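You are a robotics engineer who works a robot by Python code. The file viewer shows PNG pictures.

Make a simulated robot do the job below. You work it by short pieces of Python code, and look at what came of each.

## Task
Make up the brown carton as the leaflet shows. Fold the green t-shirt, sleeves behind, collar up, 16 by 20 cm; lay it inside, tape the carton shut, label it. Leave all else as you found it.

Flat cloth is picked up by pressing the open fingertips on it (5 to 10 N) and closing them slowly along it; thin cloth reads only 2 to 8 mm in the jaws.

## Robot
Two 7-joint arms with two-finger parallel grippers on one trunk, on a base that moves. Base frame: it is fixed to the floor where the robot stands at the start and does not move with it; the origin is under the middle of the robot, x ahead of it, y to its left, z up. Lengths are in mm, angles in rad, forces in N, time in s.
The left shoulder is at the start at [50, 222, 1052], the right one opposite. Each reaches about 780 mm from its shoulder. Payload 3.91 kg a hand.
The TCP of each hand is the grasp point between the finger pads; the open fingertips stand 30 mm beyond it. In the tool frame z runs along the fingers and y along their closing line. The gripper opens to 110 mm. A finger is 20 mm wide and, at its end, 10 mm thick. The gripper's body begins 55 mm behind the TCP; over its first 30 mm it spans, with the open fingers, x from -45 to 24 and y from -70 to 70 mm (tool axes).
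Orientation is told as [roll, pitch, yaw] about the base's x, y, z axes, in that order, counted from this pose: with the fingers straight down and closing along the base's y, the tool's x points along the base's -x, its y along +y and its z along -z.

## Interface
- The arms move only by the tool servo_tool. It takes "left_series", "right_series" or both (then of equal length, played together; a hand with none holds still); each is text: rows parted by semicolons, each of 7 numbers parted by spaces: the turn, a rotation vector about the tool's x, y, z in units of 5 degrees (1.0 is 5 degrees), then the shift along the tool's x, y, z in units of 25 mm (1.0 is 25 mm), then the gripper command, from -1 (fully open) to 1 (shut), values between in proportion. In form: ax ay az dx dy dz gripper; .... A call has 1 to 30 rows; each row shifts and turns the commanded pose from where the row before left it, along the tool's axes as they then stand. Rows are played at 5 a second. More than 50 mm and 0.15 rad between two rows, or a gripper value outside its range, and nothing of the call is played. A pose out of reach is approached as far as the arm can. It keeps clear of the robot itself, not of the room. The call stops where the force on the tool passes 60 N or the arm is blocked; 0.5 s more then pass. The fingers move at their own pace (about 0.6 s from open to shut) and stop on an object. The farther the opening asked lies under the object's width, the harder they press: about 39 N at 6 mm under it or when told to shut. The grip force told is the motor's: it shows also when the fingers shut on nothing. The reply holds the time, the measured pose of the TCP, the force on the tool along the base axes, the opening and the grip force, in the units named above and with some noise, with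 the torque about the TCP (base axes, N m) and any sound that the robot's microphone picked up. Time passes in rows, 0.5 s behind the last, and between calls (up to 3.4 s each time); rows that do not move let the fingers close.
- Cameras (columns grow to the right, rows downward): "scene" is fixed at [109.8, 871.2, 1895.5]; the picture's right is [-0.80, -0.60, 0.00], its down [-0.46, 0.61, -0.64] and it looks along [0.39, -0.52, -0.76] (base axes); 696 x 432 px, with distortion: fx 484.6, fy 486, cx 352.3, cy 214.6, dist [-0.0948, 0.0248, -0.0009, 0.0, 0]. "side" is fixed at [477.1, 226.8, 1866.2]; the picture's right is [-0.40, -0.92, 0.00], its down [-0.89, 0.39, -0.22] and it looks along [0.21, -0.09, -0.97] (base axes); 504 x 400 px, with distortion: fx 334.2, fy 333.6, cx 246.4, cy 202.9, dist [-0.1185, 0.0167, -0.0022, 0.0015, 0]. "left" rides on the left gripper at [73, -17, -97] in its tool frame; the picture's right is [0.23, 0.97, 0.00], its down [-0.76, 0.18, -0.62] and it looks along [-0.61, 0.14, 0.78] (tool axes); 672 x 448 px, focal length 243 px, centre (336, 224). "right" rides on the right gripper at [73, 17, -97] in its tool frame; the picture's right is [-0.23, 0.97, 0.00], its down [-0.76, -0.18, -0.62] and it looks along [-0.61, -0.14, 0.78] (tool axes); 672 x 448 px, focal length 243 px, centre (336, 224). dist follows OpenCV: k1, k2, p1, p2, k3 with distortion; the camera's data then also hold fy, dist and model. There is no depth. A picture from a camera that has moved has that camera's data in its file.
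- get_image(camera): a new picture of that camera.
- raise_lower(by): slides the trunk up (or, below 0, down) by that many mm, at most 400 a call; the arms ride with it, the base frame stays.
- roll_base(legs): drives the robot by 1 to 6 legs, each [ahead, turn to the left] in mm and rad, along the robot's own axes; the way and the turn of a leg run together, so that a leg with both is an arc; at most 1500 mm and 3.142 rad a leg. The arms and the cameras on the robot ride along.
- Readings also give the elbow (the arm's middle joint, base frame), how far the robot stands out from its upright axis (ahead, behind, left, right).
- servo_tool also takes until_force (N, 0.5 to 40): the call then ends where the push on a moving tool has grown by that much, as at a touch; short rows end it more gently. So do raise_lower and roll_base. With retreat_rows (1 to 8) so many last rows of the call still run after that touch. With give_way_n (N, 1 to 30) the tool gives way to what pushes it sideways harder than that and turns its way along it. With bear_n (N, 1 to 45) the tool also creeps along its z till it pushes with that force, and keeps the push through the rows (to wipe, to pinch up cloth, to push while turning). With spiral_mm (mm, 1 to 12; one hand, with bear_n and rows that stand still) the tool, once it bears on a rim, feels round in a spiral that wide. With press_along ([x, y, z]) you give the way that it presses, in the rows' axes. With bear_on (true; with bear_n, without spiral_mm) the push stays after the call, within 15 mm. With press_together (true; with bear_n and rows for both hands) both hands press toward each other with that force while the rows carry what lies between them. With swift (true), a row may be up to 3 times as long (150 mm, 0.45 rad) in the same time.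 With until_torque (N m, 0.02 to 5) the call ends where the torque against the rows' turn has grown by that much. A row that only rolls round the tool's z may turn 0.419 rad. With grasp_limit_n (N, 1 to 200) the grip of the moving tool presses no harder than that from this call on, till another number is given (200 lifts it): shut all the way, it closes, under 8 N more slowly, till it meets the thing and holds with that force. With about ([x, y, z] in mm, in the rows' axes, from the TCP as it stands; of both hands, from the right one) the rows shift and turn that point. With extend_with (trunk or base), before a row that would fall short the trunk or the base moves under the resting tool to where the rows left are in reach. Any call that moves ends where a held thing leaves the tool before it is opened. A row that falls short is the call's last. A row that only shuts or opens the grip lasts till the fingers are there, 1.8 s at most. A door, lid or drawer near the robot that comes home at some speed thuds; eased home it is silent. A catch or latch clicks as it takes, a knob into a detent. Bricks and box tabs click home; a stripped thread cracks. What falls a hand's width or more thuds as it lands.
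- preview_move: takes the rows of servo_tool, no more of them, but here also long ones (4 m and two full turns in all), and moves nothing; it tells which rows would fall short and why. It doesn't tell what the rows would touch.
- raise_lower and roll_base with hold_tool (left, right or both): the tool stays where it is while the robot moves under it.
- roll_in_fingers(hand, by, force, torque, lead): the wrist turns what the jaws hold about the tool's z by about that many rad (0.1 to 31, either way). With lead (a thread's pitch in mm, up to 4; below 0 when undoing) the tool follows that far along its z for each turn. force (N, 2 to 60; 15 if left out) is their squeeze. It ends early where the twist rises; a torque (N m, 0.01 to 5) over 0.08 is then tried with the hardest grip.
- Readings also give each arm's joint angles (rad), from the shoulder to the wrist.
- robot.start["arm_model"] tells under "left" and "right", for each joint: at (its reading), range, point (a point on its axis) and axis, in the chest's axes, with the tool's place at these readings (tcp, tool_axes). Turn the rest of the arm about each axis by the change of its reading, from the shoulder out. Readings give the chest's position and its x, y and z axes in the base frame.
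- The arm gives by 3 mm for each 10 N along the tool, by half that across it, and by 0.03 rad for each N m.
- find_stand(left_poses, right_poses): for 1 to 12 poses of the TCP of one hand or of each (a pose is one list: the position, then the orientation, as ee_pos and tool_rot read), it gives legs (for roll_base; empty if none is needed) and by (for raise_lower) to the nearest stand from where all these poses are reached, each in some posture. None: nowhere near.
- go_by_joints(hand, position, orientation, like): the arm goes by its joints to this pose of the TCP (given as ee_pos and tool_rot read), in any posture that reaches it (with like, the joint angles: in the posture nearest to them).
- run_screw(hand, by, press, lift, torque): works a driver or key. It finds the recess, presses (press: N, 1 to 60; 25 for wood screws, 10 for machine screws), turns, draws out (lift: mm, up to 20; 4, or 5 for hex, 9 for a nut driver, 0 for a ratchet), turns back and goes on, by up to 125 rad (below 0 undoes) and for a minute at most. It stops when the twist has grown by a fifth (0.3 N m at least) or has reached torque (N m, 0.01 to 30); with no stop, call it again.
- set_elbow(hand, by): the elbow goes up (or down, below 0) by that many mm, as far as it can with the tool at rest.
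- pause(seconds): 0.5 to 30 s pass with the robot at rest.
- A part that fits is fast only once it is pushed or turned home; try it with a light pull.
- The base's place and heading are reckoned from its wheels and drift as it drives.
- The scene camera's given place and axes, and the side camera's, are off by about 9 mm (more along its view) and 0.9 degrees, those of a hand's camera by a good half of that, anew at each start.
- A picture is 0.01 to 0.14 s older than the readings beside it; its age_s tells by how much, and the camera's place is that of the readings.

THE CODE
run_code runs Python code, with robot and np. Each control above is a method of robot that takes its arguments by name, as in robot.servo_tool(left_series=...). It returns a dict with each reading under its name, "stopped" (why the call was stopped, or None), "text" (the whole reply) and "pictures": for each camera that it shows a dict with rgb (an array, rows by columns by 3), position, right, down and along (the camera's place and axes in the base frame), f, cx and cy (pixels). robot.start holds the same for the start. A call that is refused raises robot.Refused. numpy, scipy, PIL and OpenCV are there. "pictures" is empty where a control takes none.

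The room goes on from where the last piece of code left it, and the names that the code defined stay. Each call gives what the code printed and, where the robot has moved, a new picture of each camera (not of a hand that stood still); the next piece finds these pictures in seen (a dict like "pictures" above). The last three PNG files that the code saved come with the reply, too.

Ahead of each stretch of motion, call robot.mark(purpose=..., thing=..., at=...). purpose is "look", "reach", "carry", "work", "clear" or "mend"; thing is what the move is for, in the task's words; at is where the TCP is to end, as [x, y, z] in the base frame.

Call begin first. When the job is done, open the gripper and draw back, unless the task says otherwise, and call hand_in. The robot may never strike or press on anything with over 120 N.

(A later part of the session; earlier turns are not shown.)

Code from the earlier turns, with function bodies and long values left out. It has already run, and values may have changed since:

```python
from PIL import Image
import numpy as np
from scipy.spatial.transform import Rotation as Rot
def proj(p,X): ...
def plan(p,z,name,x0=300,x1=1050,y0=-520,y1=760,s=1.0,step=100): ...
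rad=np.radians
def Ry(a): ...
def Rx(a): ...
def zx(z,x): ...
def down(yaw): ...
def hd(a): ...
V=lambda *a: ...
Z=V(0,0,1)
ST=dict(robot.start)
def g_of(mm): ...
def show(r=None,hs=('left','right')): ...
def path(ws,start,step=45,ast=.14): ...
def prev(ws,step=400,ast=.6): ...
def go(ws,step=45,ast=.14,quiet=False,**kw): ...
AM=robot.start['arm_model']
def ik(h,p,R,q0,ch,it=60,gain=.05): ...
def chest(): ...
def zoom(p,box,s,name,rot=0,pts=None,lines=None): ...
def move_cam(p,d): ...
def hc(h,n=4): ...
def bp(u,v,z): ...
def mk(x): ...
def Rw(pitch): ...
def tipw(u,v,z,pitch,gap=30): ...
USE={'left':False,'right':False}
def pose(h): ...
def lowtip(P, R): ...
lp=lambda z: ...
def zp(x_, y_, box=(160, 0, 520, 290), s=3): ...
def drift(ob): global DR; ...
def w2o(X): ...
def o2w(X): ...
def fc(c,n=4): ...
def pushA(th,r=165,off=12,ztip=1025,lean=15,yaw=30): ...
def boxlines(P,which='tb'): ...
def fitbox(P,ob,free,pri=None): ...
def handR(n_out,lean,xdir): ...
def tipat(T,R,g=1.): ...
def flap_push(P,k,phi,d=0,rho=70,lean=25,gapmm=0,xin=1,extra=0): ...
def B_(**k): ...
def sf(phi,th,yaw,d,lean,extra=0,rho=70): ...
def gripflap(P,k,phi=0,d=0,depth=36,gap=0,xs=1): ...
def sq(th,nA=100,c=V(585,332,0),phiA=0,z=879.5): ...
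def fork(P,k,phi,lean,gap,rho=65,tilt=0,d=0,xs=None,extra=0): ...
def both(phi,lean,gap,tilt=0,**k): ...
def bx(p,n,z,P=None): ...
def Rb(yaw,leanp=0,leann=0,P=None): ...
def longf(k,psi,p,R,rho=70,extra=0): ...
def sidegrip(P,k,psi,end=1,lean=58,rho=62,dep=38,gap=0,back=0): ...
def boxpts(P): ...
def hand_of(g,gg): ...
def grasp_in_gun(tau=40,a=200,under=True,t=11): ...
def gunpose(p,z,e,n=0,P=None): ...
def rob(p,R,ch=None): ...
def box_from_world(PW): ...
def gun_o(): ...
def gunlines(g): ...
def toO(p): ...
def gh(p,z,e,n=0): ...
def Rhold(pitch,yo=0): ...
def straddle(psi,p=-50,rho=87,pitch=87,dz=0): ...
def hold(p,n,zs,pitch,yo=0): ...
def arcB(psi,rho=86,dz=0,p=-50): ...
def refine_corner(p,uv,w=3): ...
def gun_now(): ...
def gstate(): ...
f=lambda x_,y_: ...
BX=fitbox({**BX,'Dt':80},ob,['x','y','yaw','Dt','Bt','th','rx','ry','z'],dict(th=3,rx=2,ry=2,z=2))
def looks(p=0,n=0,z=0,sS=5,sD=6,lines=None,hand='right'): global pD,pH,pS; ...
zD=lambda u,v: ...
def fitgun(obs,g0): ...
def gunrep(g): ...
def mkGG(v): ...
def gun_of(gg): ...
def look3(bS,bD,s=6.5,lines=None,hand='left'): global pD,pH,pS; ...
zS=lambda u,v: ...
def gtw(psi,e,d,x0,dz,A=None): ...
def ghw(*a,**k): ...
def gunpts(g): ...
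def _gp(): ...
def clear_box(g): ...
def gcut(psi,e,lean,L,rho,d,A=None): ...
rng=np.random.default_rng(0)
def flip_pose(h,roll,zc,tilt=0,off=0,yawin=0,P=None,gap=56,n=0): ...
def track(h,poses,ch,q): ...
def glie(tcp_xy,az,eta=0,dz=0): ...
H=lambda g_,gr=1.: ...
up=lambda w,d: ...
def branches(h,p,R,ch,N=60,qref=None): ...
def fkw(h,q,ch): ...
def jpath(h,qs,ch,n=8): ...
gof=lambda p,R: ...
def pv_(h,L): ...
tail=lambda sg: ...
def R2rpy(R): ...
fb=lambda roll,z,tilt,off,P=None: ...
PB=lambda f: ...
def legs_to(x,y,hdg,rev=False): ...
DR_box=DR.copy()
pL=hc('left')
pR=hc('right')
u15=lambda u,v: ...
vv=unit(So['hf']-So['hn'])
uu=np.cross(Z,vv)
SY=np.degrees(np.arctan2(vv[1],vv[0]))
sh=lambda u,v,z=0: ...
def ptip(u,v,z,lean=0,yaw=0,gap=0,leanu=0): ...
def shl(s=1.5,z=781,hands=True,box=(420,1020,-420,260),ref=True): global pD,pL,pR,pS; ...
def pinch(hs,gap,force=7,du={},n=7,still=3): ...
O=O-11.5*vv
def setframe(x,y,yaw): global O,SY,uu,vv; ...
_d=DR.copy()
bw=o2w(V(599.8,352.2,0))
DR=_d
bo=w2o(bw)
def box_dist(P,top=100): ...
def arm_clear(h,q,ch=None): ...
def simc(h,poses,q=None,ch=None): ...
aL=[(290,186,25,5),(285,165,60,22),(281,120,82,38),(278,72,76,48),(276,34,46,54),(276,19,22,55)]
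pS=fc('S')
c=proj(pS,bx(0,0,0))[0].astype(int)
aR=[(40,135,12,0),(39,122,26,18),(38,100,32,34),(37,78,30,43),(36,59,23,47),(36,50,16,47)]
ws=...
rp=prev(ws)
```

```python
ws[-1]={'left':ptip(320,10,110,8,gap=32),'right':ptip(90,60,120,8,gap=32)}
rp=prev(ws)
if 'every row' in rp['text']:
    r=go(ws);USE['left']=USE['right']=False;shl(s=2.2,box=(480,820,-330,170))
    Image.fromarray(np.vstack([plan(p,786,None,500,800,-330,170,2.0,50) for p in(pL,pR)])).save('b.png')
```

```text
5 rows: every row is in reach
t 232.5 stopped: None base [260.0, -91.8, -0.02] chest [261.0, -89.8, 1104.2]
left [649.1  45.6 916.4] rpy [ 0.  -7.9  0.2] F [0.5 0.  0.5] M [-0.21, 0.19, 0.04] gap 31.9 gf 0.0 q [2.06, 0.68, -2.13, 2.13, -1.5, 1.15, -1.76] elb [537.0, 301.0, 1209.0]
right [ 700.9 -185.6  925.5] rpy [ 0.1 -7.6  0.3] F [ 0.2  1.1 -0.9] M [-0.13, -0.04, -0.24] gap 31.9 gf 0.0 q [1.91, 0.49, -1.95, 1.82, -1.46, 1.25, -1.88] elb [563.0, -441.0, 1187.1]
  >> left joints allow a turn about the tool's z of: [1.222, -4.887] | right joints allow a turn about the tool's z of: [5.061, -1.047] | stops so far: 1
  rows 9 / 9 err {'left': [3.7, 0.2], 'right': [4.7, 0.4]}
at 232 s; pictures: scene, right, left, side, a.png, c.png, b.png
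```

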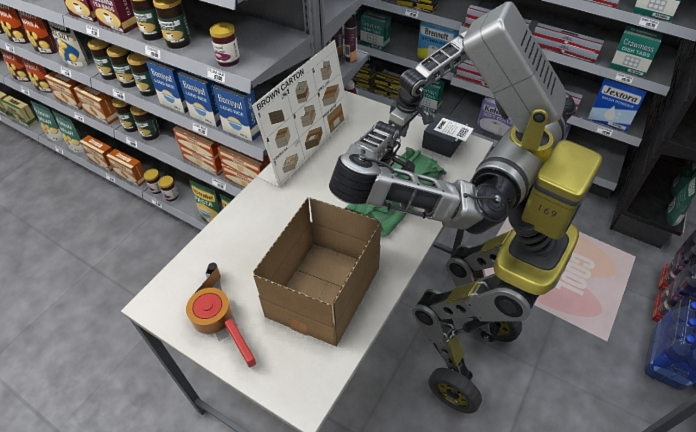

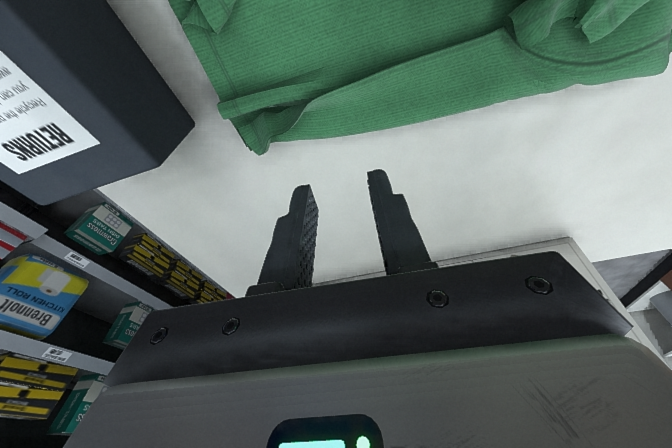

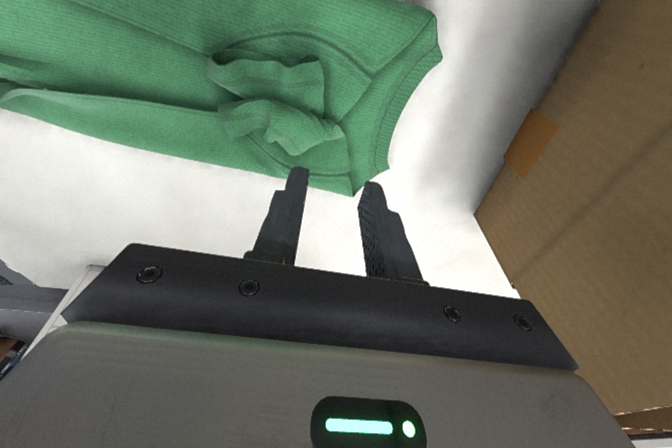

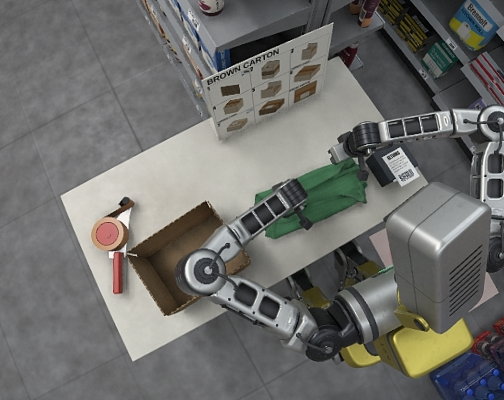

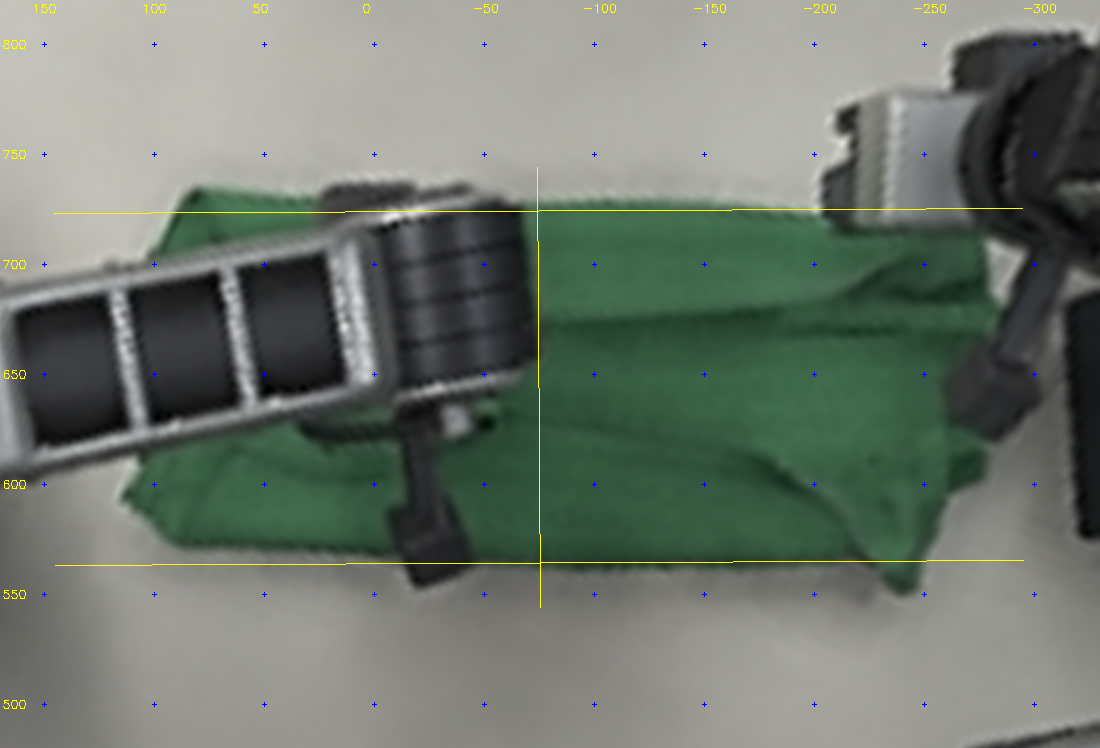

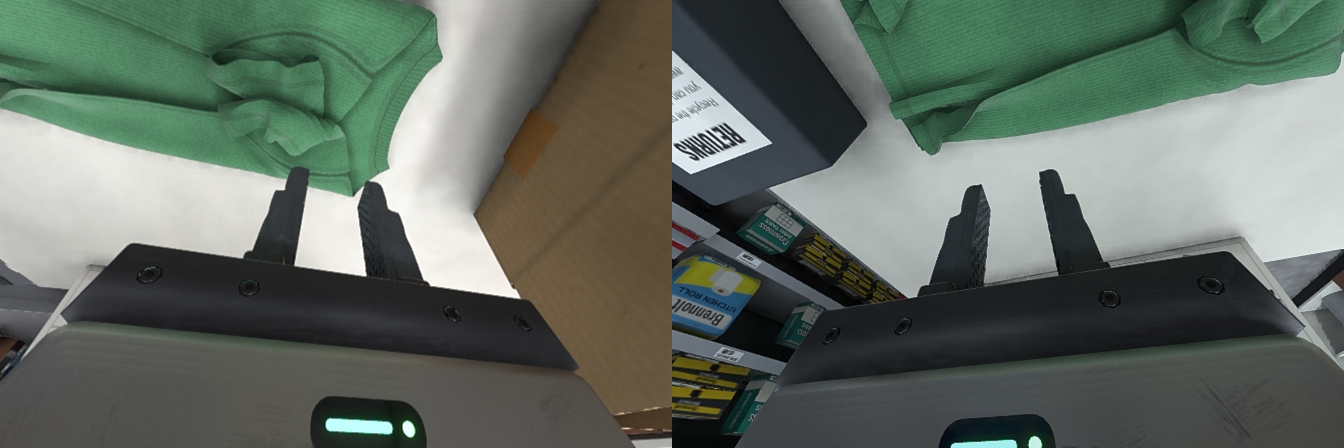

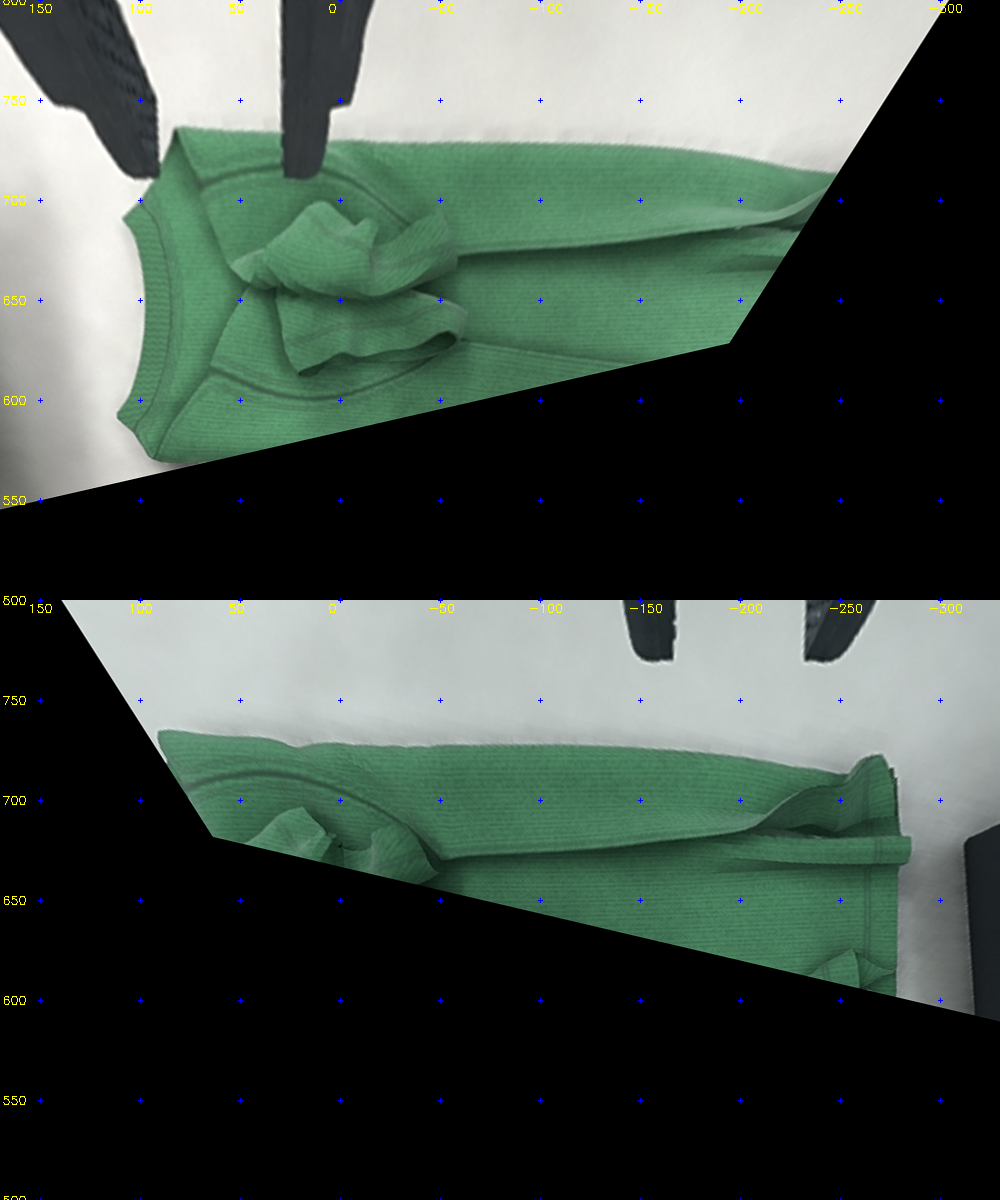

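```python
import inspect, time
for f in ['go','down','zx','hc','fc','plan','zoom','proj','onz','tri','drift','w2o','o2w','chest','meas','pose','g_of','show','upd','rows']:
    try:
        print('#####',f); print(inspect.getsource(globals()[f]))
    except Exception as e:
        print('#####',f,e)
shl(2.0,box=(480,820,-440,200))
```

```text
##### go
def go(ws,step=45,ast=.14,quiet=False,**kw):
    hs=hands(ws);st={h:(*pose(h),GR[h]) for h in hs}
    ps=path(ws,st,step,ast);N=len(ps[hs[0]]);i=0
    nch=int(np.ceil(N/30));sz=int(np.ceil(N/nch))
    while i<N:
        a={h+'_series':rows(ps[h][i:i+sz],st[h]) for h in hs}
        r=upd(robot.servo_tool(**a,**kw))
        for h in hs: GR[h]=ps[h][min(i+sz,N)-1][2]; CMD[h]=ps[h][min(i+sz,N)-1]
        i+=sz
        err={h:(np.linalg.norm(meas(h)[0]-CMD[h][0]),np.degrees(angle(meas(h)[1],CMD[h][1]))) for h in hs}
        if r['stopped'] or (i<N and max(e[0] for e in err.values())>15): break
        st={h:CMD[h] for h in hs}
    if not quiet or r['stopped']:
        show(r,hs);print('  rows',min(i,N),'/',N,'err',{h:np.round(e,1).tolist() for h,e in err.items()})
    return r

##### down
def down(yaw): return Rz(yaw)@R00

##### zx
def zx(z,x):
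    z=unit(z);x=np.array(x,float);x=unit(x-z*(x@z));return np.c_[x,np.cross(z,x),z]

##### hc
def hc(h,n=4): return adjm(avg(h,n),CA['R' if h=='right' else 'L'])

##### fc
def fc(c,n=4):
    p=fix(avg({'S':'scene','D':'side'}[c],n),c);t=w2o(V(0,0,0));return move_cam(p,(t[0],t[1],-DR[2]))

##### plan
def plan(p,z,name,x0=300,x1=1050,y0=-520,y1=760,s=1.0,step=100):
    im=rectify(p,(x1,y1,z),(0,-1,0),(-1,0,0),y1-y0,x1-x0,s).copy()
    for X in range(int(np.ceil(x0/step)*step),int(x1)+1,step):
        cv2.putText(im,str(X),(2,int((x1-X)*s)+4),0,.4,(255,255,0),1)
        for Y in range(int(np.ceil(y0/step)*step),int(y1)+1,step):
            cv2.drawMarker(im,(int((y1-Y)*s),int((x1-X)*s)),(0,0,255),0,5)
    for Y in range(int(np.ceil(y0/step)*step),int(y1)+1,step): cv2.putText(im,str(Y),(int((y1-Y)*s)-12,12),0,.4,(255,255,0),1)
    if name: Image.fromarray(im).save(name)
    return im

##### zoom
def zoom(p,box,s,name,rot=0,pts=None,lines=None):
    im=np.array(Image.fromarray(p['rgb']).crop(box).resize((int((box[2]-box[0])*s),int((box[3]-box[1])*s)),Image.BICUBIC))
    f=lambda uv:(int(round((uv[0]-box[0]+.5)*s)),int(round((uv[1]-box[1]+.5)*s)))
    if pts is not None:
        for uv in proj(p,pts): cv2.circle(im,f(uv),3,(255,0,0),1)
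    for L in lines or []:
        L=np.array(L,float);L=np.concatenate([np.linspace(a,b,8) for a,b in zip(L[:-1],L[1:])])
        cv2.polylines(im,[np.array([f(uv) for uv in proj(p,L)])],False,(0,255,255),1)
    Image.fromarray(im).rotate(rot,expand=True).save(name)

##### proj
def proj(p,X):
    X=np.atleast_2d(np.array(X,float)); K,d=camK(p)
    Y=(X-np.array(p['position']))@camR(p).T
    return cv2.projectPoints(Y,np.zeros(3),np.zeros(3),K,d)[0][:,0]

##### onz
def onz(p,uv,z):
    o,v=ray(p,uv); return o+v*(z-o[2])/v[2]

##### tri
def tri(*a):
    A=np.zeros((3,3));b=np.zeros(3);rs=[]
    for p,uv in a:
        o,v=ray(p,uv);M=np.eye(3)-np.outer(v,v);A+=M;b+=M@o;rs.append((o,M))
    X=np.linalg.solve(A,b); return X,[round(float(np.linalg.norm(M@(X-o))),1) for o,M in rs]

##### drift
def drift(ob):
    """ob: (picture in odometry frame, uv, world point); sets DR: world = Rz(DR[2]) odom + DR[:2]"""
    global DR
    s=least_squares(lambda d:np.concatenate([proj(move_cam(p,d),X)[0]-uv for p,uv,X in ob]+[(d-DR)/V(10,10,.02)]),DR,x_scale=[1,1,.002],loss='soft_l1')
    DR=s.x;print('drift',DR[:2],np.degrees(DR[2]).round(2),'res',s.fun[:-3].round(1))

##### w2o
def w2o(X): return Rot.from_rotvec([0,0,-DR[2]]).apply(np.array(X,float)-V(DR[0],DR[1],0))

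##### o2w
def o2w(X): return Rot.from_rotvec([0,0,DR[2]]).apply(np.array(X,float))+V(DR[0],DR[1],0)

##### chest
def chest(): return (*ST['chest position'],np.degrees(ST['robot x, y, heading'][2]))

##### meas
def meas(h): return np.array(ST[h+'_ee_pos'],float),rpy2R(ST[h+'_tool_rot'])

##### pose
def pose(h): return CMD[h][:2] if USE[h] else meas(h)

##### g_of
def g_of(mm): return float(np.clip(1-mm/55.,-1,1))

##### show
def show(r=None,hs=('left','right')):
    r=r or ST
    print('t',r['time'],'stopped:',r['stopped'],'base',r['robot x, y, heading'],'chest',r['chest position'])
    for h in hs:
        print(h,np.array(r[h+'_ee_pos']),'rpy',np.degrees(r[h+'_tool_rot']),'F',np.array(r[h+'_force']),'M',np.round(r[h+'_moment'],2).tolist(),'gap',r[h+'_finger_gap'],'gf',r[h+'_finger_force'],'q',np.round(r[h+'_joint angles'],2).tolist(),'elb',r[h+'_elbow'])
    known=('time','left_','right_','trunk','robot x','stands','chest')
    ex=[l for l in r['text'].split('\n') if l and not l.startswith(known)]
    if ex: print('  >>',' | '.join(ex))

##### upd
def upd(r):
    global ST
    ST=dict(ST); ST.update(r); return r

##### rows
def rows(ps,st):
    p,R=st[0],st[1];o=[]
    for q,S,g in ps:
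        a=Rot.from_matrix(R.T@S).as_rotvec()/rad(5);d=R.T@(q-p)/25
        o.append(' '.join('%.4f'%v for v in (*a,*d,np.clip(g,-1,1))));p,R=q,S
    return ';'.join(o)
at 232 s; pictures: a.png, b.png, c.png
```

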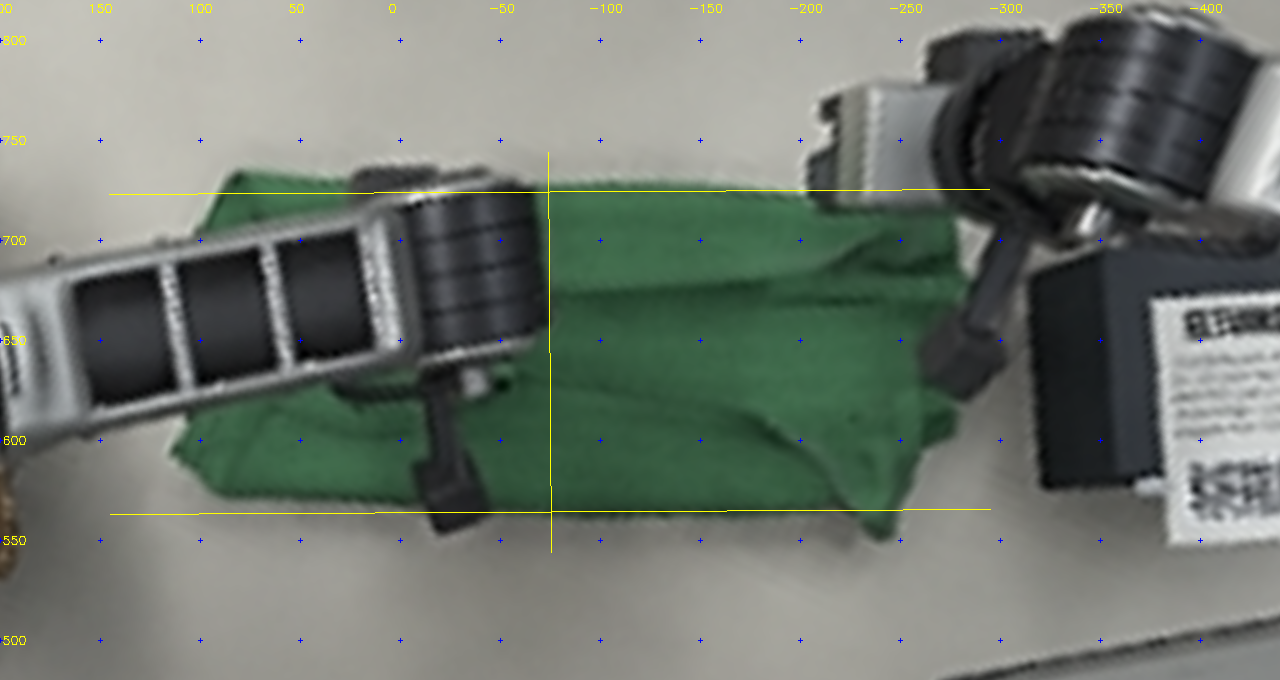

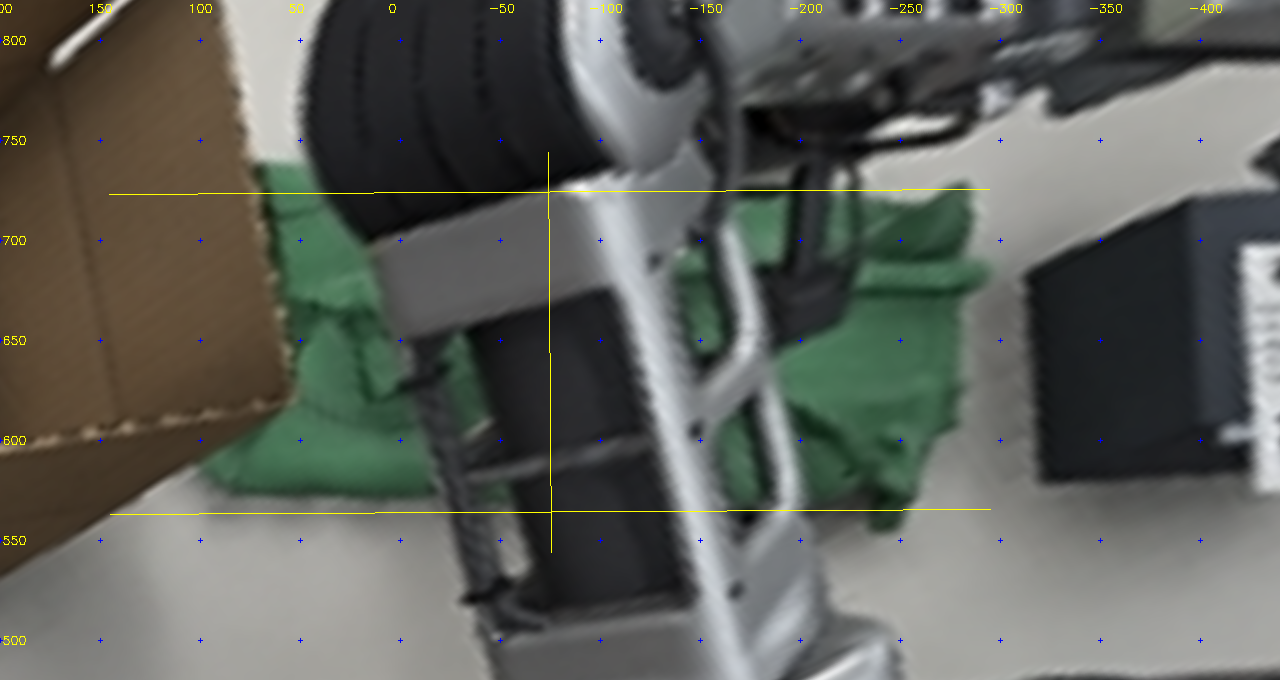

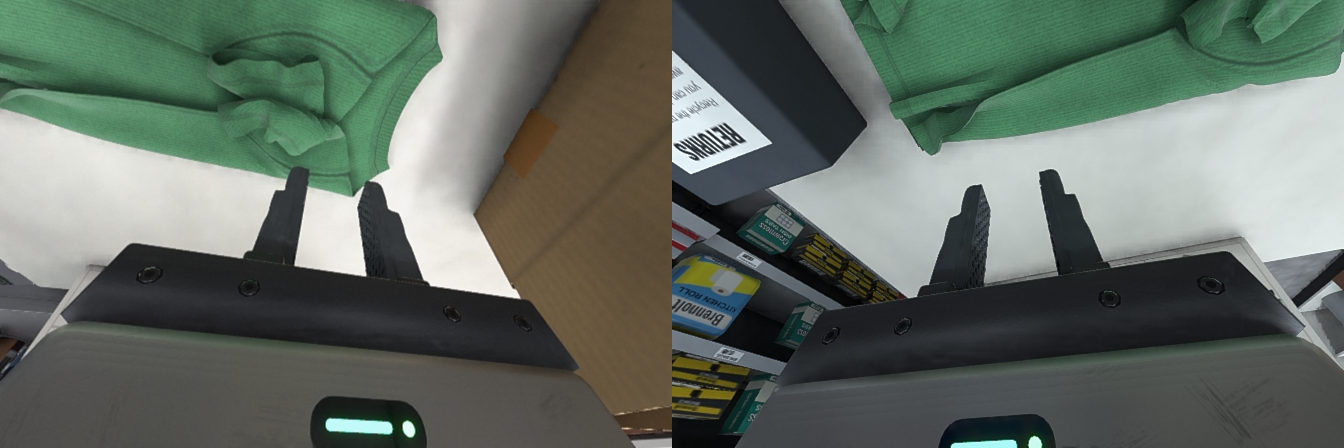

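```python
pL=hc('left',6);pR=hc('right',6)
a=plan(pL,784,None,520,780,-320,160,2.6,50);b=plan(pR,784,None,520,780,-320,160,2.6,50)
Image.fromarray(a).save('a.png');Image.fromarray(b).save('b.png')
zoom(pL,(100,0,500,260),3.2,'c.png')
show()
print(AM['left']['range'])
```

```text
t 232.5 stopped: None base [260.0, -91.8, -0.02] chest [261.0, -89.8, 1104.2]
left [649.1  45.6 916.4] rpy [ 0.  -7.9  0.2] F [0.5 0.  0.5] M [-0.21, 0.19, 0.04] gap 31.9 gf 0.0 q [2.06, 0.68, -2.13, 2.13, -1.5, 1.15, -1.76] elb [537.0, 301.0, 1209.0]
right [ 700.9 -185.6  925.5] rpy [ 0.1 -7.6  0.3] F [ 0.2  1.1 -0.9] M [-0.13, -0.04, -0.24] gap 31.9 gf 0.0 q [1.91, 0.49, -1.95, 1.82, -1.46, 1.25, -1.88] elb [563.0, -441.0, 1187.1]
  >> left joints allow a turn about the tool's z of: [1.222, -4.887] | right joints allow a turn about the tool's z of: [5.061, -1.047] | stops so far: 1
[[-1.15192, 2.96706], [-0.40143, 2.56563], [-2.56563, 2.56563], [0.03491, 2.51327], [-2.86234, 2.86234], [-2.00713, 2.00713], [-3.00197, 3.00197]]
at 232 s; pictures: a.png, b.png, c.png
```

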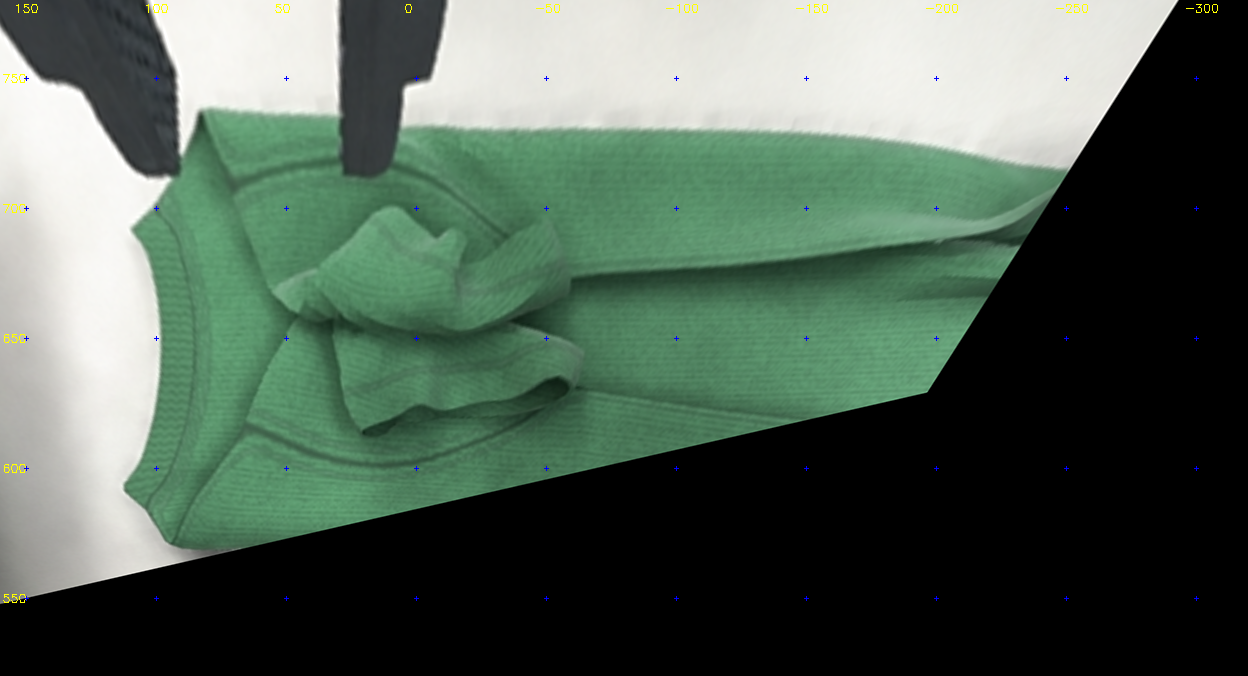

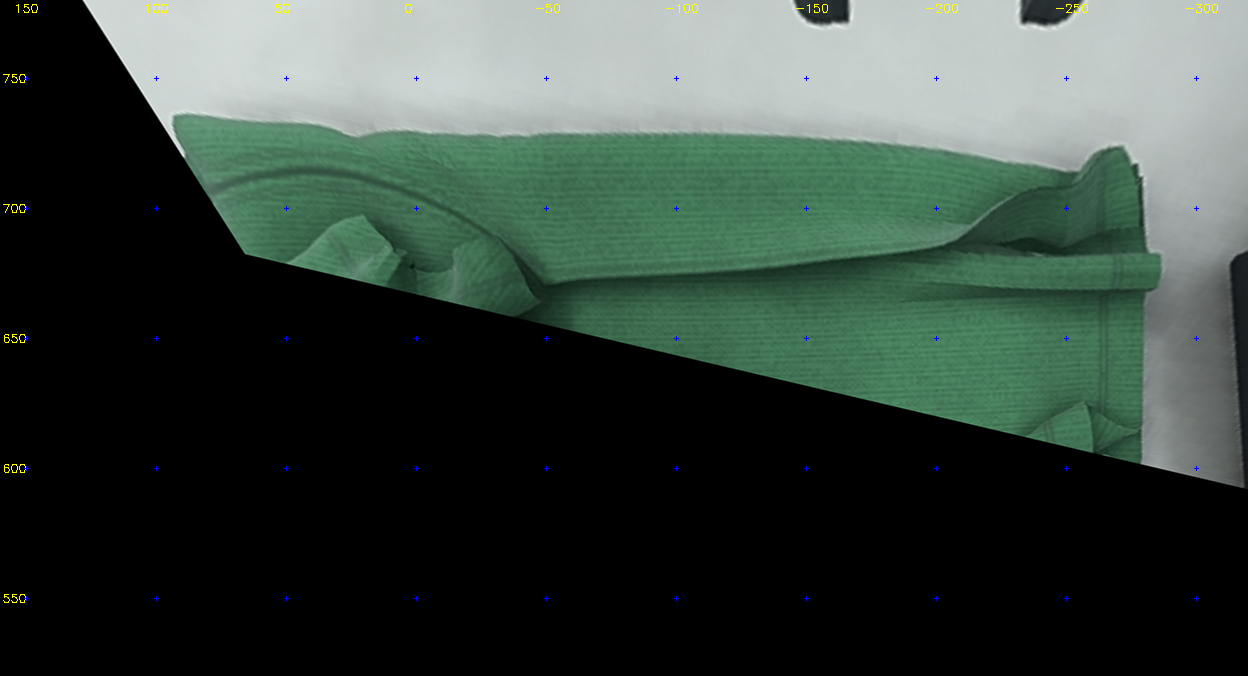

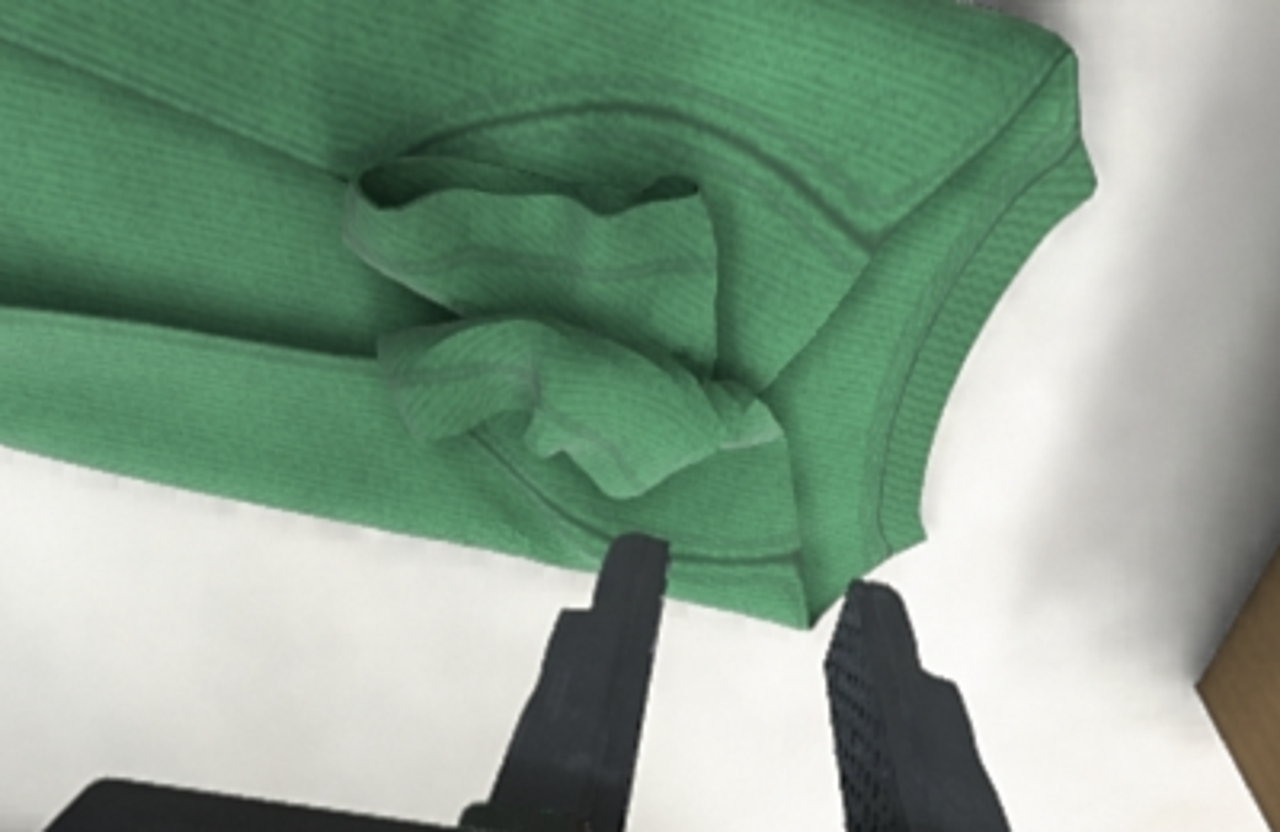

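```python
from scipy.optimize import minimize
print({k:v for k,v in ST.items() if 'stand' in k})
def gparts(h,gap=14):
    s=-17 if h=='left' else 17
    I=np.eye(3);Rc=zx(V(-.61,-.14*np.sign(s),.78),V(.76,.18*np.sign(s),.62))
    return [(V(0,0,5),V(10,gap/2+10,25),I),(V(0,0,-38),V(12,gap/2+22,18),I),(V(0,0,-75),V(24,55,20),I),(V(-34,0,-80),V(11,22,25),I),(V(0,0,-120),V(34,38,28),I),
            (V(73,s,-97)-12*Rc[:,2],V(21,21,13),Rc),(V(48,s*.6,-122),V(26,9,7),I),(V(0,0,-190),V(46,46,42),I)]
GRID=np.array([[a,b,c] for a in(-1,-.5,0,.5,1) for b in(-1,-.5,0,.5,1) for c in(-1,0,1) if max(abs(a),abs(b),abs(c))==1])
def gpts(h,p,R,gap=14): return np.concatenate([(GRID*e)@Q.T+c for c,e,Q in gparts(h,gap)])@R.T+p
def gdist(h,p,R,P,gap=14):
    P=(P-p)@R;d=1e9
    for c,e,Q in gparts(h,gap):
        q=np.abs((P-c)@Q)-e;d=min(d,(np.linalg.norm(np.maximum(q,0),axis=1)+np.minimum(q.max(1),0)).min())
    return d
def hh(L,Rr,gap=14): return min(gdist('left',L[0],L[1],gpts('right',Rr[0],Rr[1],gap),gap),gdist('right',Rr[0],Rr[1],gpts('left',L[0],L[1],gap),gap))
def wallc(P):   # box frame: x=n, y=p, z over the floor
    d=np.minimum(100-np.abs(P[:,0]),129-np.abs(P[:,1]));up_=P[:,2]-200
    return np.where(up_<0,d,np.where(d>0,np.hypot(d,up_),up_)).min()
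def hp(T,a):
    R=Rot.from_rotvec([a[1],a[2],0]).as_matrix()@down(np.degrees(a[0]));return (np.array(T)-30*R[:,2],R)
def search(TL,TR,N=40):
    out=[]
    for k in range(N):
        def f(a):
            L=hp(TL,a[:3]);Rr=hp(TR,a[3:])
            return -min(hh(L,Rr)/1.5,wallc(gpts('left',*L)[54*0:]),wallc(gpts('right',*Rr)))+200*max(0,np.hypot(*a[1:3])-.7)+200*max(0,np.hypot(*a[4:6])-.7)
        a0=np.r_[rng.uniform(-np.pi,np.pi),rng.normal(0,.25,2),rng.uniform(-np.pi,np.pi),rng.normal(0,.25,2)]
        s=minimize(f,a0,method='Nelder-Mead',options=dict(maxfev=350,initial_simplex=np.r_[[a0],a0+np.eye(6)*.3]))
        out.append((round(-s.fun,1),np.degrees(s.x).round().tolist()))
    out.sort(reverse=True);return out[:6]
t0=time.time()
print('lengthwise');[print(o) for o in search((50,-80,14),(-50,-80,14),30)]
print(time.time()-t0)
```

```text
{'stands out': [480.0, 290.0, 460.0, 410.0]}
lengthwise
(np.float64(1.4), [3.0, -6.0, -1.0, 83.0, -36.0, 6.0])
(np.float64(1.2), [-89.0, -40.0, -5.0, -81.0, -2.0, 8.0])
(np.float64(1.2), [-90.0, -40.0, -5.0, -83.0, -2.0, 6.0])
(np.float64(0.1), [90.0, -34.0, -4.0, -87.0, -4.0, 5.0])
(np.float64(-4.6), [100.0, -40.0, -3.0, 24.0, -4.0, 21.0])
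(np.float64(-4.7), [21.0, -10.0, -2.0, 99.0, -29.0, 2.0])
11.592229127883911
at 232 s; pictures: none, as the robot has not moved
```

```python
for pp in (45,50,55):
  for ln in (15,22,30):
    o=[]
    for vl in (0,3,6,9):
        L=hp((72,pp,14),(0,-rad(vl),-rad(ln)));Rr=hp((72,-pp,14),(0,rad(vl),-rad(ln)))
        o.append((round(hh(L,Rr)),round(min(wallc(gpts('left',*L)),wallc(gpts('right',*Rr))))))
    print(pp,ln,o)
# probe self collision margin
for d in (150,130,120,110,100):
    ws=[dict(left=(V(640,-70+d/2,930),down(0),.7),right=(V(640,-70-d/2,930),down(0),.7))]
    print(d,end=' ');prev(ws)
```

```text
45 15 [(-20, 7), (-9, 6), (0, 6), (7, 6)]
45 22 [(-20, 18), (-9, 18), (0, 16), (6, 6)]
45 30 [(-20, 11), (-10, 11), (0, 11), (5, 6)]
50 15 [(-10, 7), (0, 6), (8, 6), (17, 5)]
50 22 [(-10, 18), (0, 17), (7, 11), (16, 1)]
50 30 [(-10, 11), (0, 11), (6, 11), (15, 1)]
55 15 [(0, 7), (9, 6), (18, 6), (27, 0)]
55 22 [(0, 18), (8, 12), (17, 6), (26, -4)]
55 30 [(0, 11), (8, 11), (16, 6), (25, -4)]
150 1 rows: every row is in reach
130 1 rows: every row is in reach
120 1 rows: every row is in reach
110 1 rows: every row is in reach
100 1 rows: every row is in reach
at 232 s; pictures: scene, side
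```

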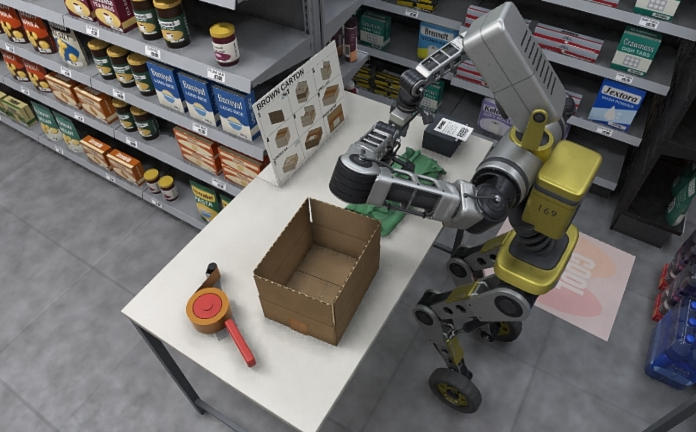

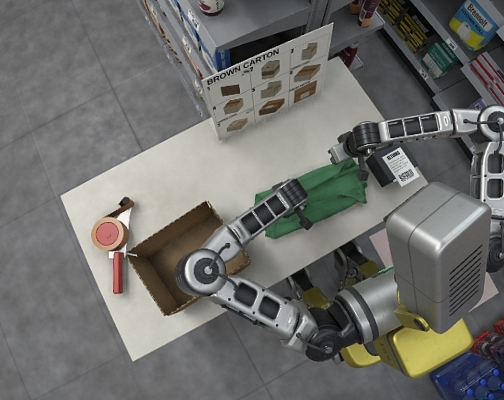

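```python
def tp(x,y,z,yaw=0,lx=0,ly=0,gap=0):
    """fingertip middle at x,y, z over the table; wrist leaning toward -x by lx and toward +y by ly"""
    R=Rx(-ly)@Ry(-lx)@down(yaw)
    return (V(x,y,779+z)-30*R[:,2],R,g_of(gap) if gap else 1.)
print(np.round(-tp(0,0,0,0,20,0)[1][:,2],2),np.round(-tp(0,0,0,0,0,20)[1][:,2],2),np.round(tp(0,0,0,90)[1][:,0],2))
qL=np.array(ST['left_joint angles']);qR=np.array(ST['right_joint angles'])
def HF(lL,lR):
    L=[tp(585,85,40,0,lL),tp(585,85,5,0,lL),tp(583,20,120,0,lL),tp(581,-90,170,0,lL),tp(579,-200,120,0,lL,-8),tp(578,-262,20,0,lL,-10)]
    Rr=[tp(720,72,40,0,lR),tp(720,72,5,0,lR),tp(718,10,120,0,lR),tp(716,-95,170,0,lR),tp(714,-200,120,0,lR,-8),tp(713,-262,20,0,lR,-10)]
    return L,Rr
def seg_d(a,b,c,d):
    t=np.linspace(0,1,15)[:,None];A=a+(b-a)*t;B=c+(d-c)*t;return np.linalg.norm(A[:,None]-B[None],axis=2).min()
def armarm(ql,qr,ch):
    pl,Rl,PL=fkw('left',ql,ch);pr,Rr_,PR=fkw('right',qr,ch)
    return round(min(seg_d(PL[3],PL[5],PR[3],PR[5]),seg_d(PL[3],PL[5],PR[5],pr-100*Rr_[:,2]),seg_d(PL[5],pl-100*Rl[:,2],PR[3],PR[5]))),round(hh((pl,Rl),(pr,Rr_)))
for hdg in(-1,5,11):
  for zc in (1104,1140):
    for lL,lR in((15,0),(22,7)):
        ch=(261,-90,zc,hdg);L,Rr=HF(lL,lR)
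        wl,ql,el=track('left',L,ch,qL);wr,qr,er=track('right',Rr,ch,qR)
        print(hdg,zc,lL,lR,'worst',round(wl,1),round(wr,1),[armarm(a,b,ch) for a,b in zip(ql,qr)][1::2],np.round(ql[1 if len(ql)>1 else 0],1),np.round(qr[1 if len(qr)>1 else 0],1),np.round(ql[-1],1),np.round(qr[-1],1))
```

```text
[-0.3 -0.   0.9] [-0.   0.3  0.9] [-0. -1.  0.]
-1 1104 15 0 worst 37.4 34.2 [] [ 1.3  1.  -1.8  2.4 -2.3  1.4 -1.6] [ 1.4 -0.4 -1.6  0.7 -1.6  1.5 -2.1] [ 1.5 -0.4 -1.8  1.3 -1.8  1.6 -1.3] [ 1.4 -0.4 -1.6  0.7 -1.6  1.5 -2.1]
-1 1104 22 7 worst 19.2 7.7 [] [ 1.3  1.  -1.7  2.5 -2.3  1.5 -1.5] [ 1.4 -0.4 -1.7  0.8 -1.8  1.4 -1.9] [ 1.3  1.  -1.7  2.5 -2.3  1.5 -1.5] [ 1.5  0.8 -1.7  1.8 -1.7  1.1 -2.1]
-1 1140 15 0 worst 38.4 47.9 [] [ 1.1  1.  -1.8  2.4 -2.4  1.4 -1.6] [ 1.4 -0.4 -1.6  0.6 -1.7  1.4 -2.1] [ 1.4 -0.4 -1.9  1.3 -1.9  1.6 -1.3] [ 1.4 -0.4 -1.6  0.6 -1.7  1.4 -2.1]
-1 1140 22 7 worst 44.5 7.2 [] [ 1.1  1.  -1.8  2.4 -2.6  1.4 -1.5] [ 1.4 -0.4 -1.7  0.8 -1.8  1.4 -1.9] [ 1.3 -0.4 -1.9  1.3 -2.   1.6 -1.3] [ 1.4 -0.4 -1.7  0.8 -1.8  1.4 -1.9]
5 1104 15 0 worst 78.9 0.0 [(178, 15), (178, 15), (137, -20)] [ 1.4  0.8 -1.8  2.3 -2.2  1.4 -1.6] [ 1.4 -0.3 -1.7  0.8 -1.6  1.4 -1.9] [ 1.4 -0.4 -1.8  1.3 -1.9  1.6 -1.4] [ 1.4  1.  -1.7  1.8 -1.6  1.2 -2.2]
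5 1104 22 7 worst 82.6 0.0 [(181, 9), (178, 9), (138, -21)] [ 1.3  0.9 -1.8  2.4 -2.4  1.4 -1.6] [ 1.4 -0.2 -1.8  1.  -1.7  1.3 -1.8] [ 1.4 -0.4 -1.8  1.3 -2.   1.7 -1.3] [ 1.4  1.  -1.7  1.9 -1.7  1.1 -2.1]
5 1140 15 0 worst 80.5 0.0 [(177, 15), (180, 15), (143, -13)] [ 1.2  0.8 -1.8  2.3 -2.3  1.3 -1.6] [ 1.3 -0.3 -1.7  0.7 -1.7  1.4 -2. ] [ 1.3 -0.4 -1.8  1.2 -2.   1.6 -1.4] [ 1.4  0.9 -1.7  1.8 -1.7  1.2 -2.2]
5 1140 22 7 worst 82.4 0.0 [(180, 9), (179, 9), (146, -13)] [ 1.2  0.9 -1.8  2.3 -2.5  1.4 -1.6] [ 1.3 -0.2 -1.8  0.9 -1.8  1.3 -1.8] [ 1.2 -0.4 -1.8  1.3 -2.2  1.7 -1.4] [ 1.4  1.  -1.7  1.9 -1.8  1.1 -2.1]
11 1104 15 0 worst 120.6 0.0 [(184, 15), (182, 15), (137, -4)] [ 1.4  0.7 -1.8  2.3 -2.2  1.3 -1.7] [ 1.4 -0.1 -1.7  1.  -1.6  1.4 -1.8] [ 1.3 -0.4 -1.8  1.2 -2.   1.7 -1.5] [ 1.4  1.1 -1.7  1.9 -1.6  1.2 -2.2]
11 1104 22 7 worst 121.2 0.0 [(183, 9), (180, 9), (138, -5)] [ 1.4  0.7 -1.9  2.3 -2.4  1.4 -1.6] [ 1.5 -0.1 -1.8  1.1 -1.7  1.3 -1.7] [ 1.3 -0.4 -1.8  1.3 -2.1  1.7 -1.4] [ 1.4  1.2 -1.7  2.  -1.8  1.1 -2.1]
11 1140 15 0 worst 122.4 0.0 [(184, 15), (183, 15), (143, -10)] [ 1.3  0.7 -1.8  2.2 -2.3  1.3 -1.7] [ 1.4 -0.1 -1.7  0.9 -1.7  1.3 -1.9] [ 1.2 -0.4 -1.8  1.2 -2.1  1.7 -1.5] [ 1.3  1.1 -1.7  1.9 -1.7  1.1 -2.2]
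11 1140 22 7 worst 120.7 0.0 [(183, 9), (181, 9), (147, -10)] [ 1.2  0.7 -1.9  2.3 -2.5  1.3 -1.6] [ 1.4 -0.1 -1.8  1.1 -1.8  1.3 -1.7] [ 1.1 -0.4 -1.8  1.3 -2.3  1.7 -1.5] [ 1.3  1.1 -1.7  2.  -1.8  1.1 -2.1]
at 232 s; pictures: none, as the robot has not moved
```

```python
for zc in (1104,1180,1260):
  for hdg in (-1,):
    ch=(261,-90,zc,hdg)
    for nm,h,w in(('Lend','left',tp(578,-262,20,0,18,-5)),('Lstart','left',tp(585,85,5,0,18)),('Rstart','right',tp(720,72,5,0,3)),('T3 R','right',tp(700,-100,10,90,-5,-15)),('T3 L','left',tp(594,-100,10,90,5,-15))):
        S=branches(h,w[0],w[1],ch,30,qL if h=='left' else qR)
        print(zc,hdg,nm,len(S))
        for q,el in S[:5]: print('     ',np.round(q,2).tolist(),el.round())
```

```text
1104 -1 Lend 1
      [1.3, -0.37, -1.7, 1.45, 1.05, -1.68, 1.84] [ 572.    1. 1029.]
1104 -1 Lstart 6
      [1.4, 0.97, -1.92, 2.45, -2.34, 1.36, -1.5] [ 498.  364. 1066.]
      [0.7, 0.96, -1.18, 2.45, 0.7, -1.63, 1.34] [444. 363. 968.]
      [-0.16, -0.38, -0.05, 2.45, 2.75, 1.94, 2.87] [289.  20. 828.]
      [1.45, 0.96, -1.97, 2.45, 0.8, -1.33, 1.66] [ 502.  362. 1073.]
      [0.86, 0.99, -1.34, 2.45, -2.42, 1.57, -1.73] [457. 367. 990.]
1104 -1 Rstart 0
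1104 -1 T3 R 4
      [1.35, 0.37, -1.61, 1.52, 1.57, -1.24, -0.49] [ 583. -408. 1042.]
      [0.96, 0.28, -1.06, 1.52, -1.97, 1.63, 2.58] [ 550. -383.  945.]
      [1.73, 0.26, -2.15, 1.52, 2.03, -0.86, -0.59] [ 596. -378. 1140.]
      [0.93, 0.26, -1.01, 1.52, 1.13, -1.67, -0.58] [ 546. -378.  937.]
1104 -1 T3 L 2
      [1.62, -0.0, -1.96, 1.77, -1.63, 1.45, 0.21] [ 612.  107. 1111.]
      [1.53, 0.03, -1.88, 1.77, 1.44, -1.55, -2.94] [ 612.  116. 1087.]
1180 -1 Lend 1
      [0.94, -0.35, -1.64, 1.32, 0.66, -1.7, 1.67] [ 533.    7. 1019.]
1180 -1 Lstart 6
      [1.14, 0.92, -1.92, 2.29, -2.58, 1.26, -1.5] [ 493.  355. 1093.]
      [0.0, 0.65, -0.63, 2.29, 0.29, -1.63, 0.87] [335. 301. 936.]
      [0.48, 0.92, -1.18, 2.29, 0.46, -1.47, 1.28] [ 415.  355. 1010.]
      [-0.27, 0.05, -0.2, 2.29, -0.07, -1.71, 0.2] [254. 143. 888.]
      [-0.31, -0.38, 0.01, 2.29, 2.84, 1.62, 2.9] [248.  22. 911.]
1180 -1 Rstart 0
1180 -1 T3 R 5
      [1.58, 0.19, -2.24, 1.39, -1.13, 0.74, 2.49] [ 602. -357. 1172.]
      [0.89, 0.28, -1.17, 1.39, -2.02, 1.45, 2.49] [ 538. -381. 1003.]
      [1.24, 0.33, -1.7, 1.39, 1.51, -1.11, -0.56] [ 578. -394. 1084.]
      [0.6, 0.05, -0.66, 1.39, 0.67, -1.74, -0.88] [ 488. -319.  943.]
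      [0.9, 0.28, -1.18, 1.39, 1.13, -1.44, -0.65] [ 538. -382. 1005.]
1180 -1 T3 L 2
      [1.38, -0.01, -1.99, 1.65, -1.85, 1.45, 0.19] [ 605.  106. 1116.]
      [1.38, -0.01, -1.99, 1.65, 1.29, -1.45, -2.96] [ 605.  106. 1116.]
1260 -1 Lend 1
      [0.78, -0.37, -1.69, 1.1, 0.51, -1.51, 1.61] [ 501.    2. 1065.]
1260 -1 Lstart 5
      [0.94, 0.84, -1.92, 2.05, -2.75, 1.13, -1.49] [ 486.  338. 1129.]
      [1.29, 0.68, -2.36, 2.05, 0.42, -1.01, 1.98] [ 546.  303. 1181.]
      [-0.35, 0.0, -0.15, 2.05, -0.1, -1.4, 0.15] [233. 130. 973.]
      [0.62, 0.87, -1.53, 2.05, 0.36, -1.21, 1.43] [ 438.  345. 1092.]
      [0.3, 0.82, -1.15, 2.05, -2.84, 1.29, -1.93] [ 389.  336. 1056.]
1260 -1 Rstart 0
1260 -1 T3 R 5
      [0.99, 0.25, -1.55, 1.16, 1.34, -1.09, -0.71] [ 553. -370. 1100.]
      [1.28, 0.18, -2.07, 1.16, -1.35, 0.79, 2.44] [ 588. -353. 1167.]
      [0.98, 0.24, -1.53, 1.16, -1.82, 1.1, 2.43] [ 551. -370. 1098.]
      [0.68, 0.15, -0.98, 1.16, -2.26, 1.39, 2.28] [ 503. -344. 1037.]
      [0.53, 0.0, -0.64, 1.16, 0.57, -1.54, -1.02] [ 472. -305. 1011.]
1260 -1 T3 L 2
      [1.14, -0.02, -2.0, 1.44, -2.05, 1.41, 0.1] [ 581.  102. 1129.]
      [0.1, -0.3, -0.67, 1.44, -0.43, -1.8, 2.21] [357.  31. 982.]
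at 232 s; pictures: none, as the robot has not moved
```

```python
pS=fc('S',6);pD=fc('D',6)
zoom(pS,(380,160,620,420),4,'a.png');zoom(pD,(270,200,480,400),5,'b.png')
plan(pD,779,'c.png',0,700,-500,350,1.3,100)
```

```text
at 232 s; pictures: a.png, b.png, c.png
```

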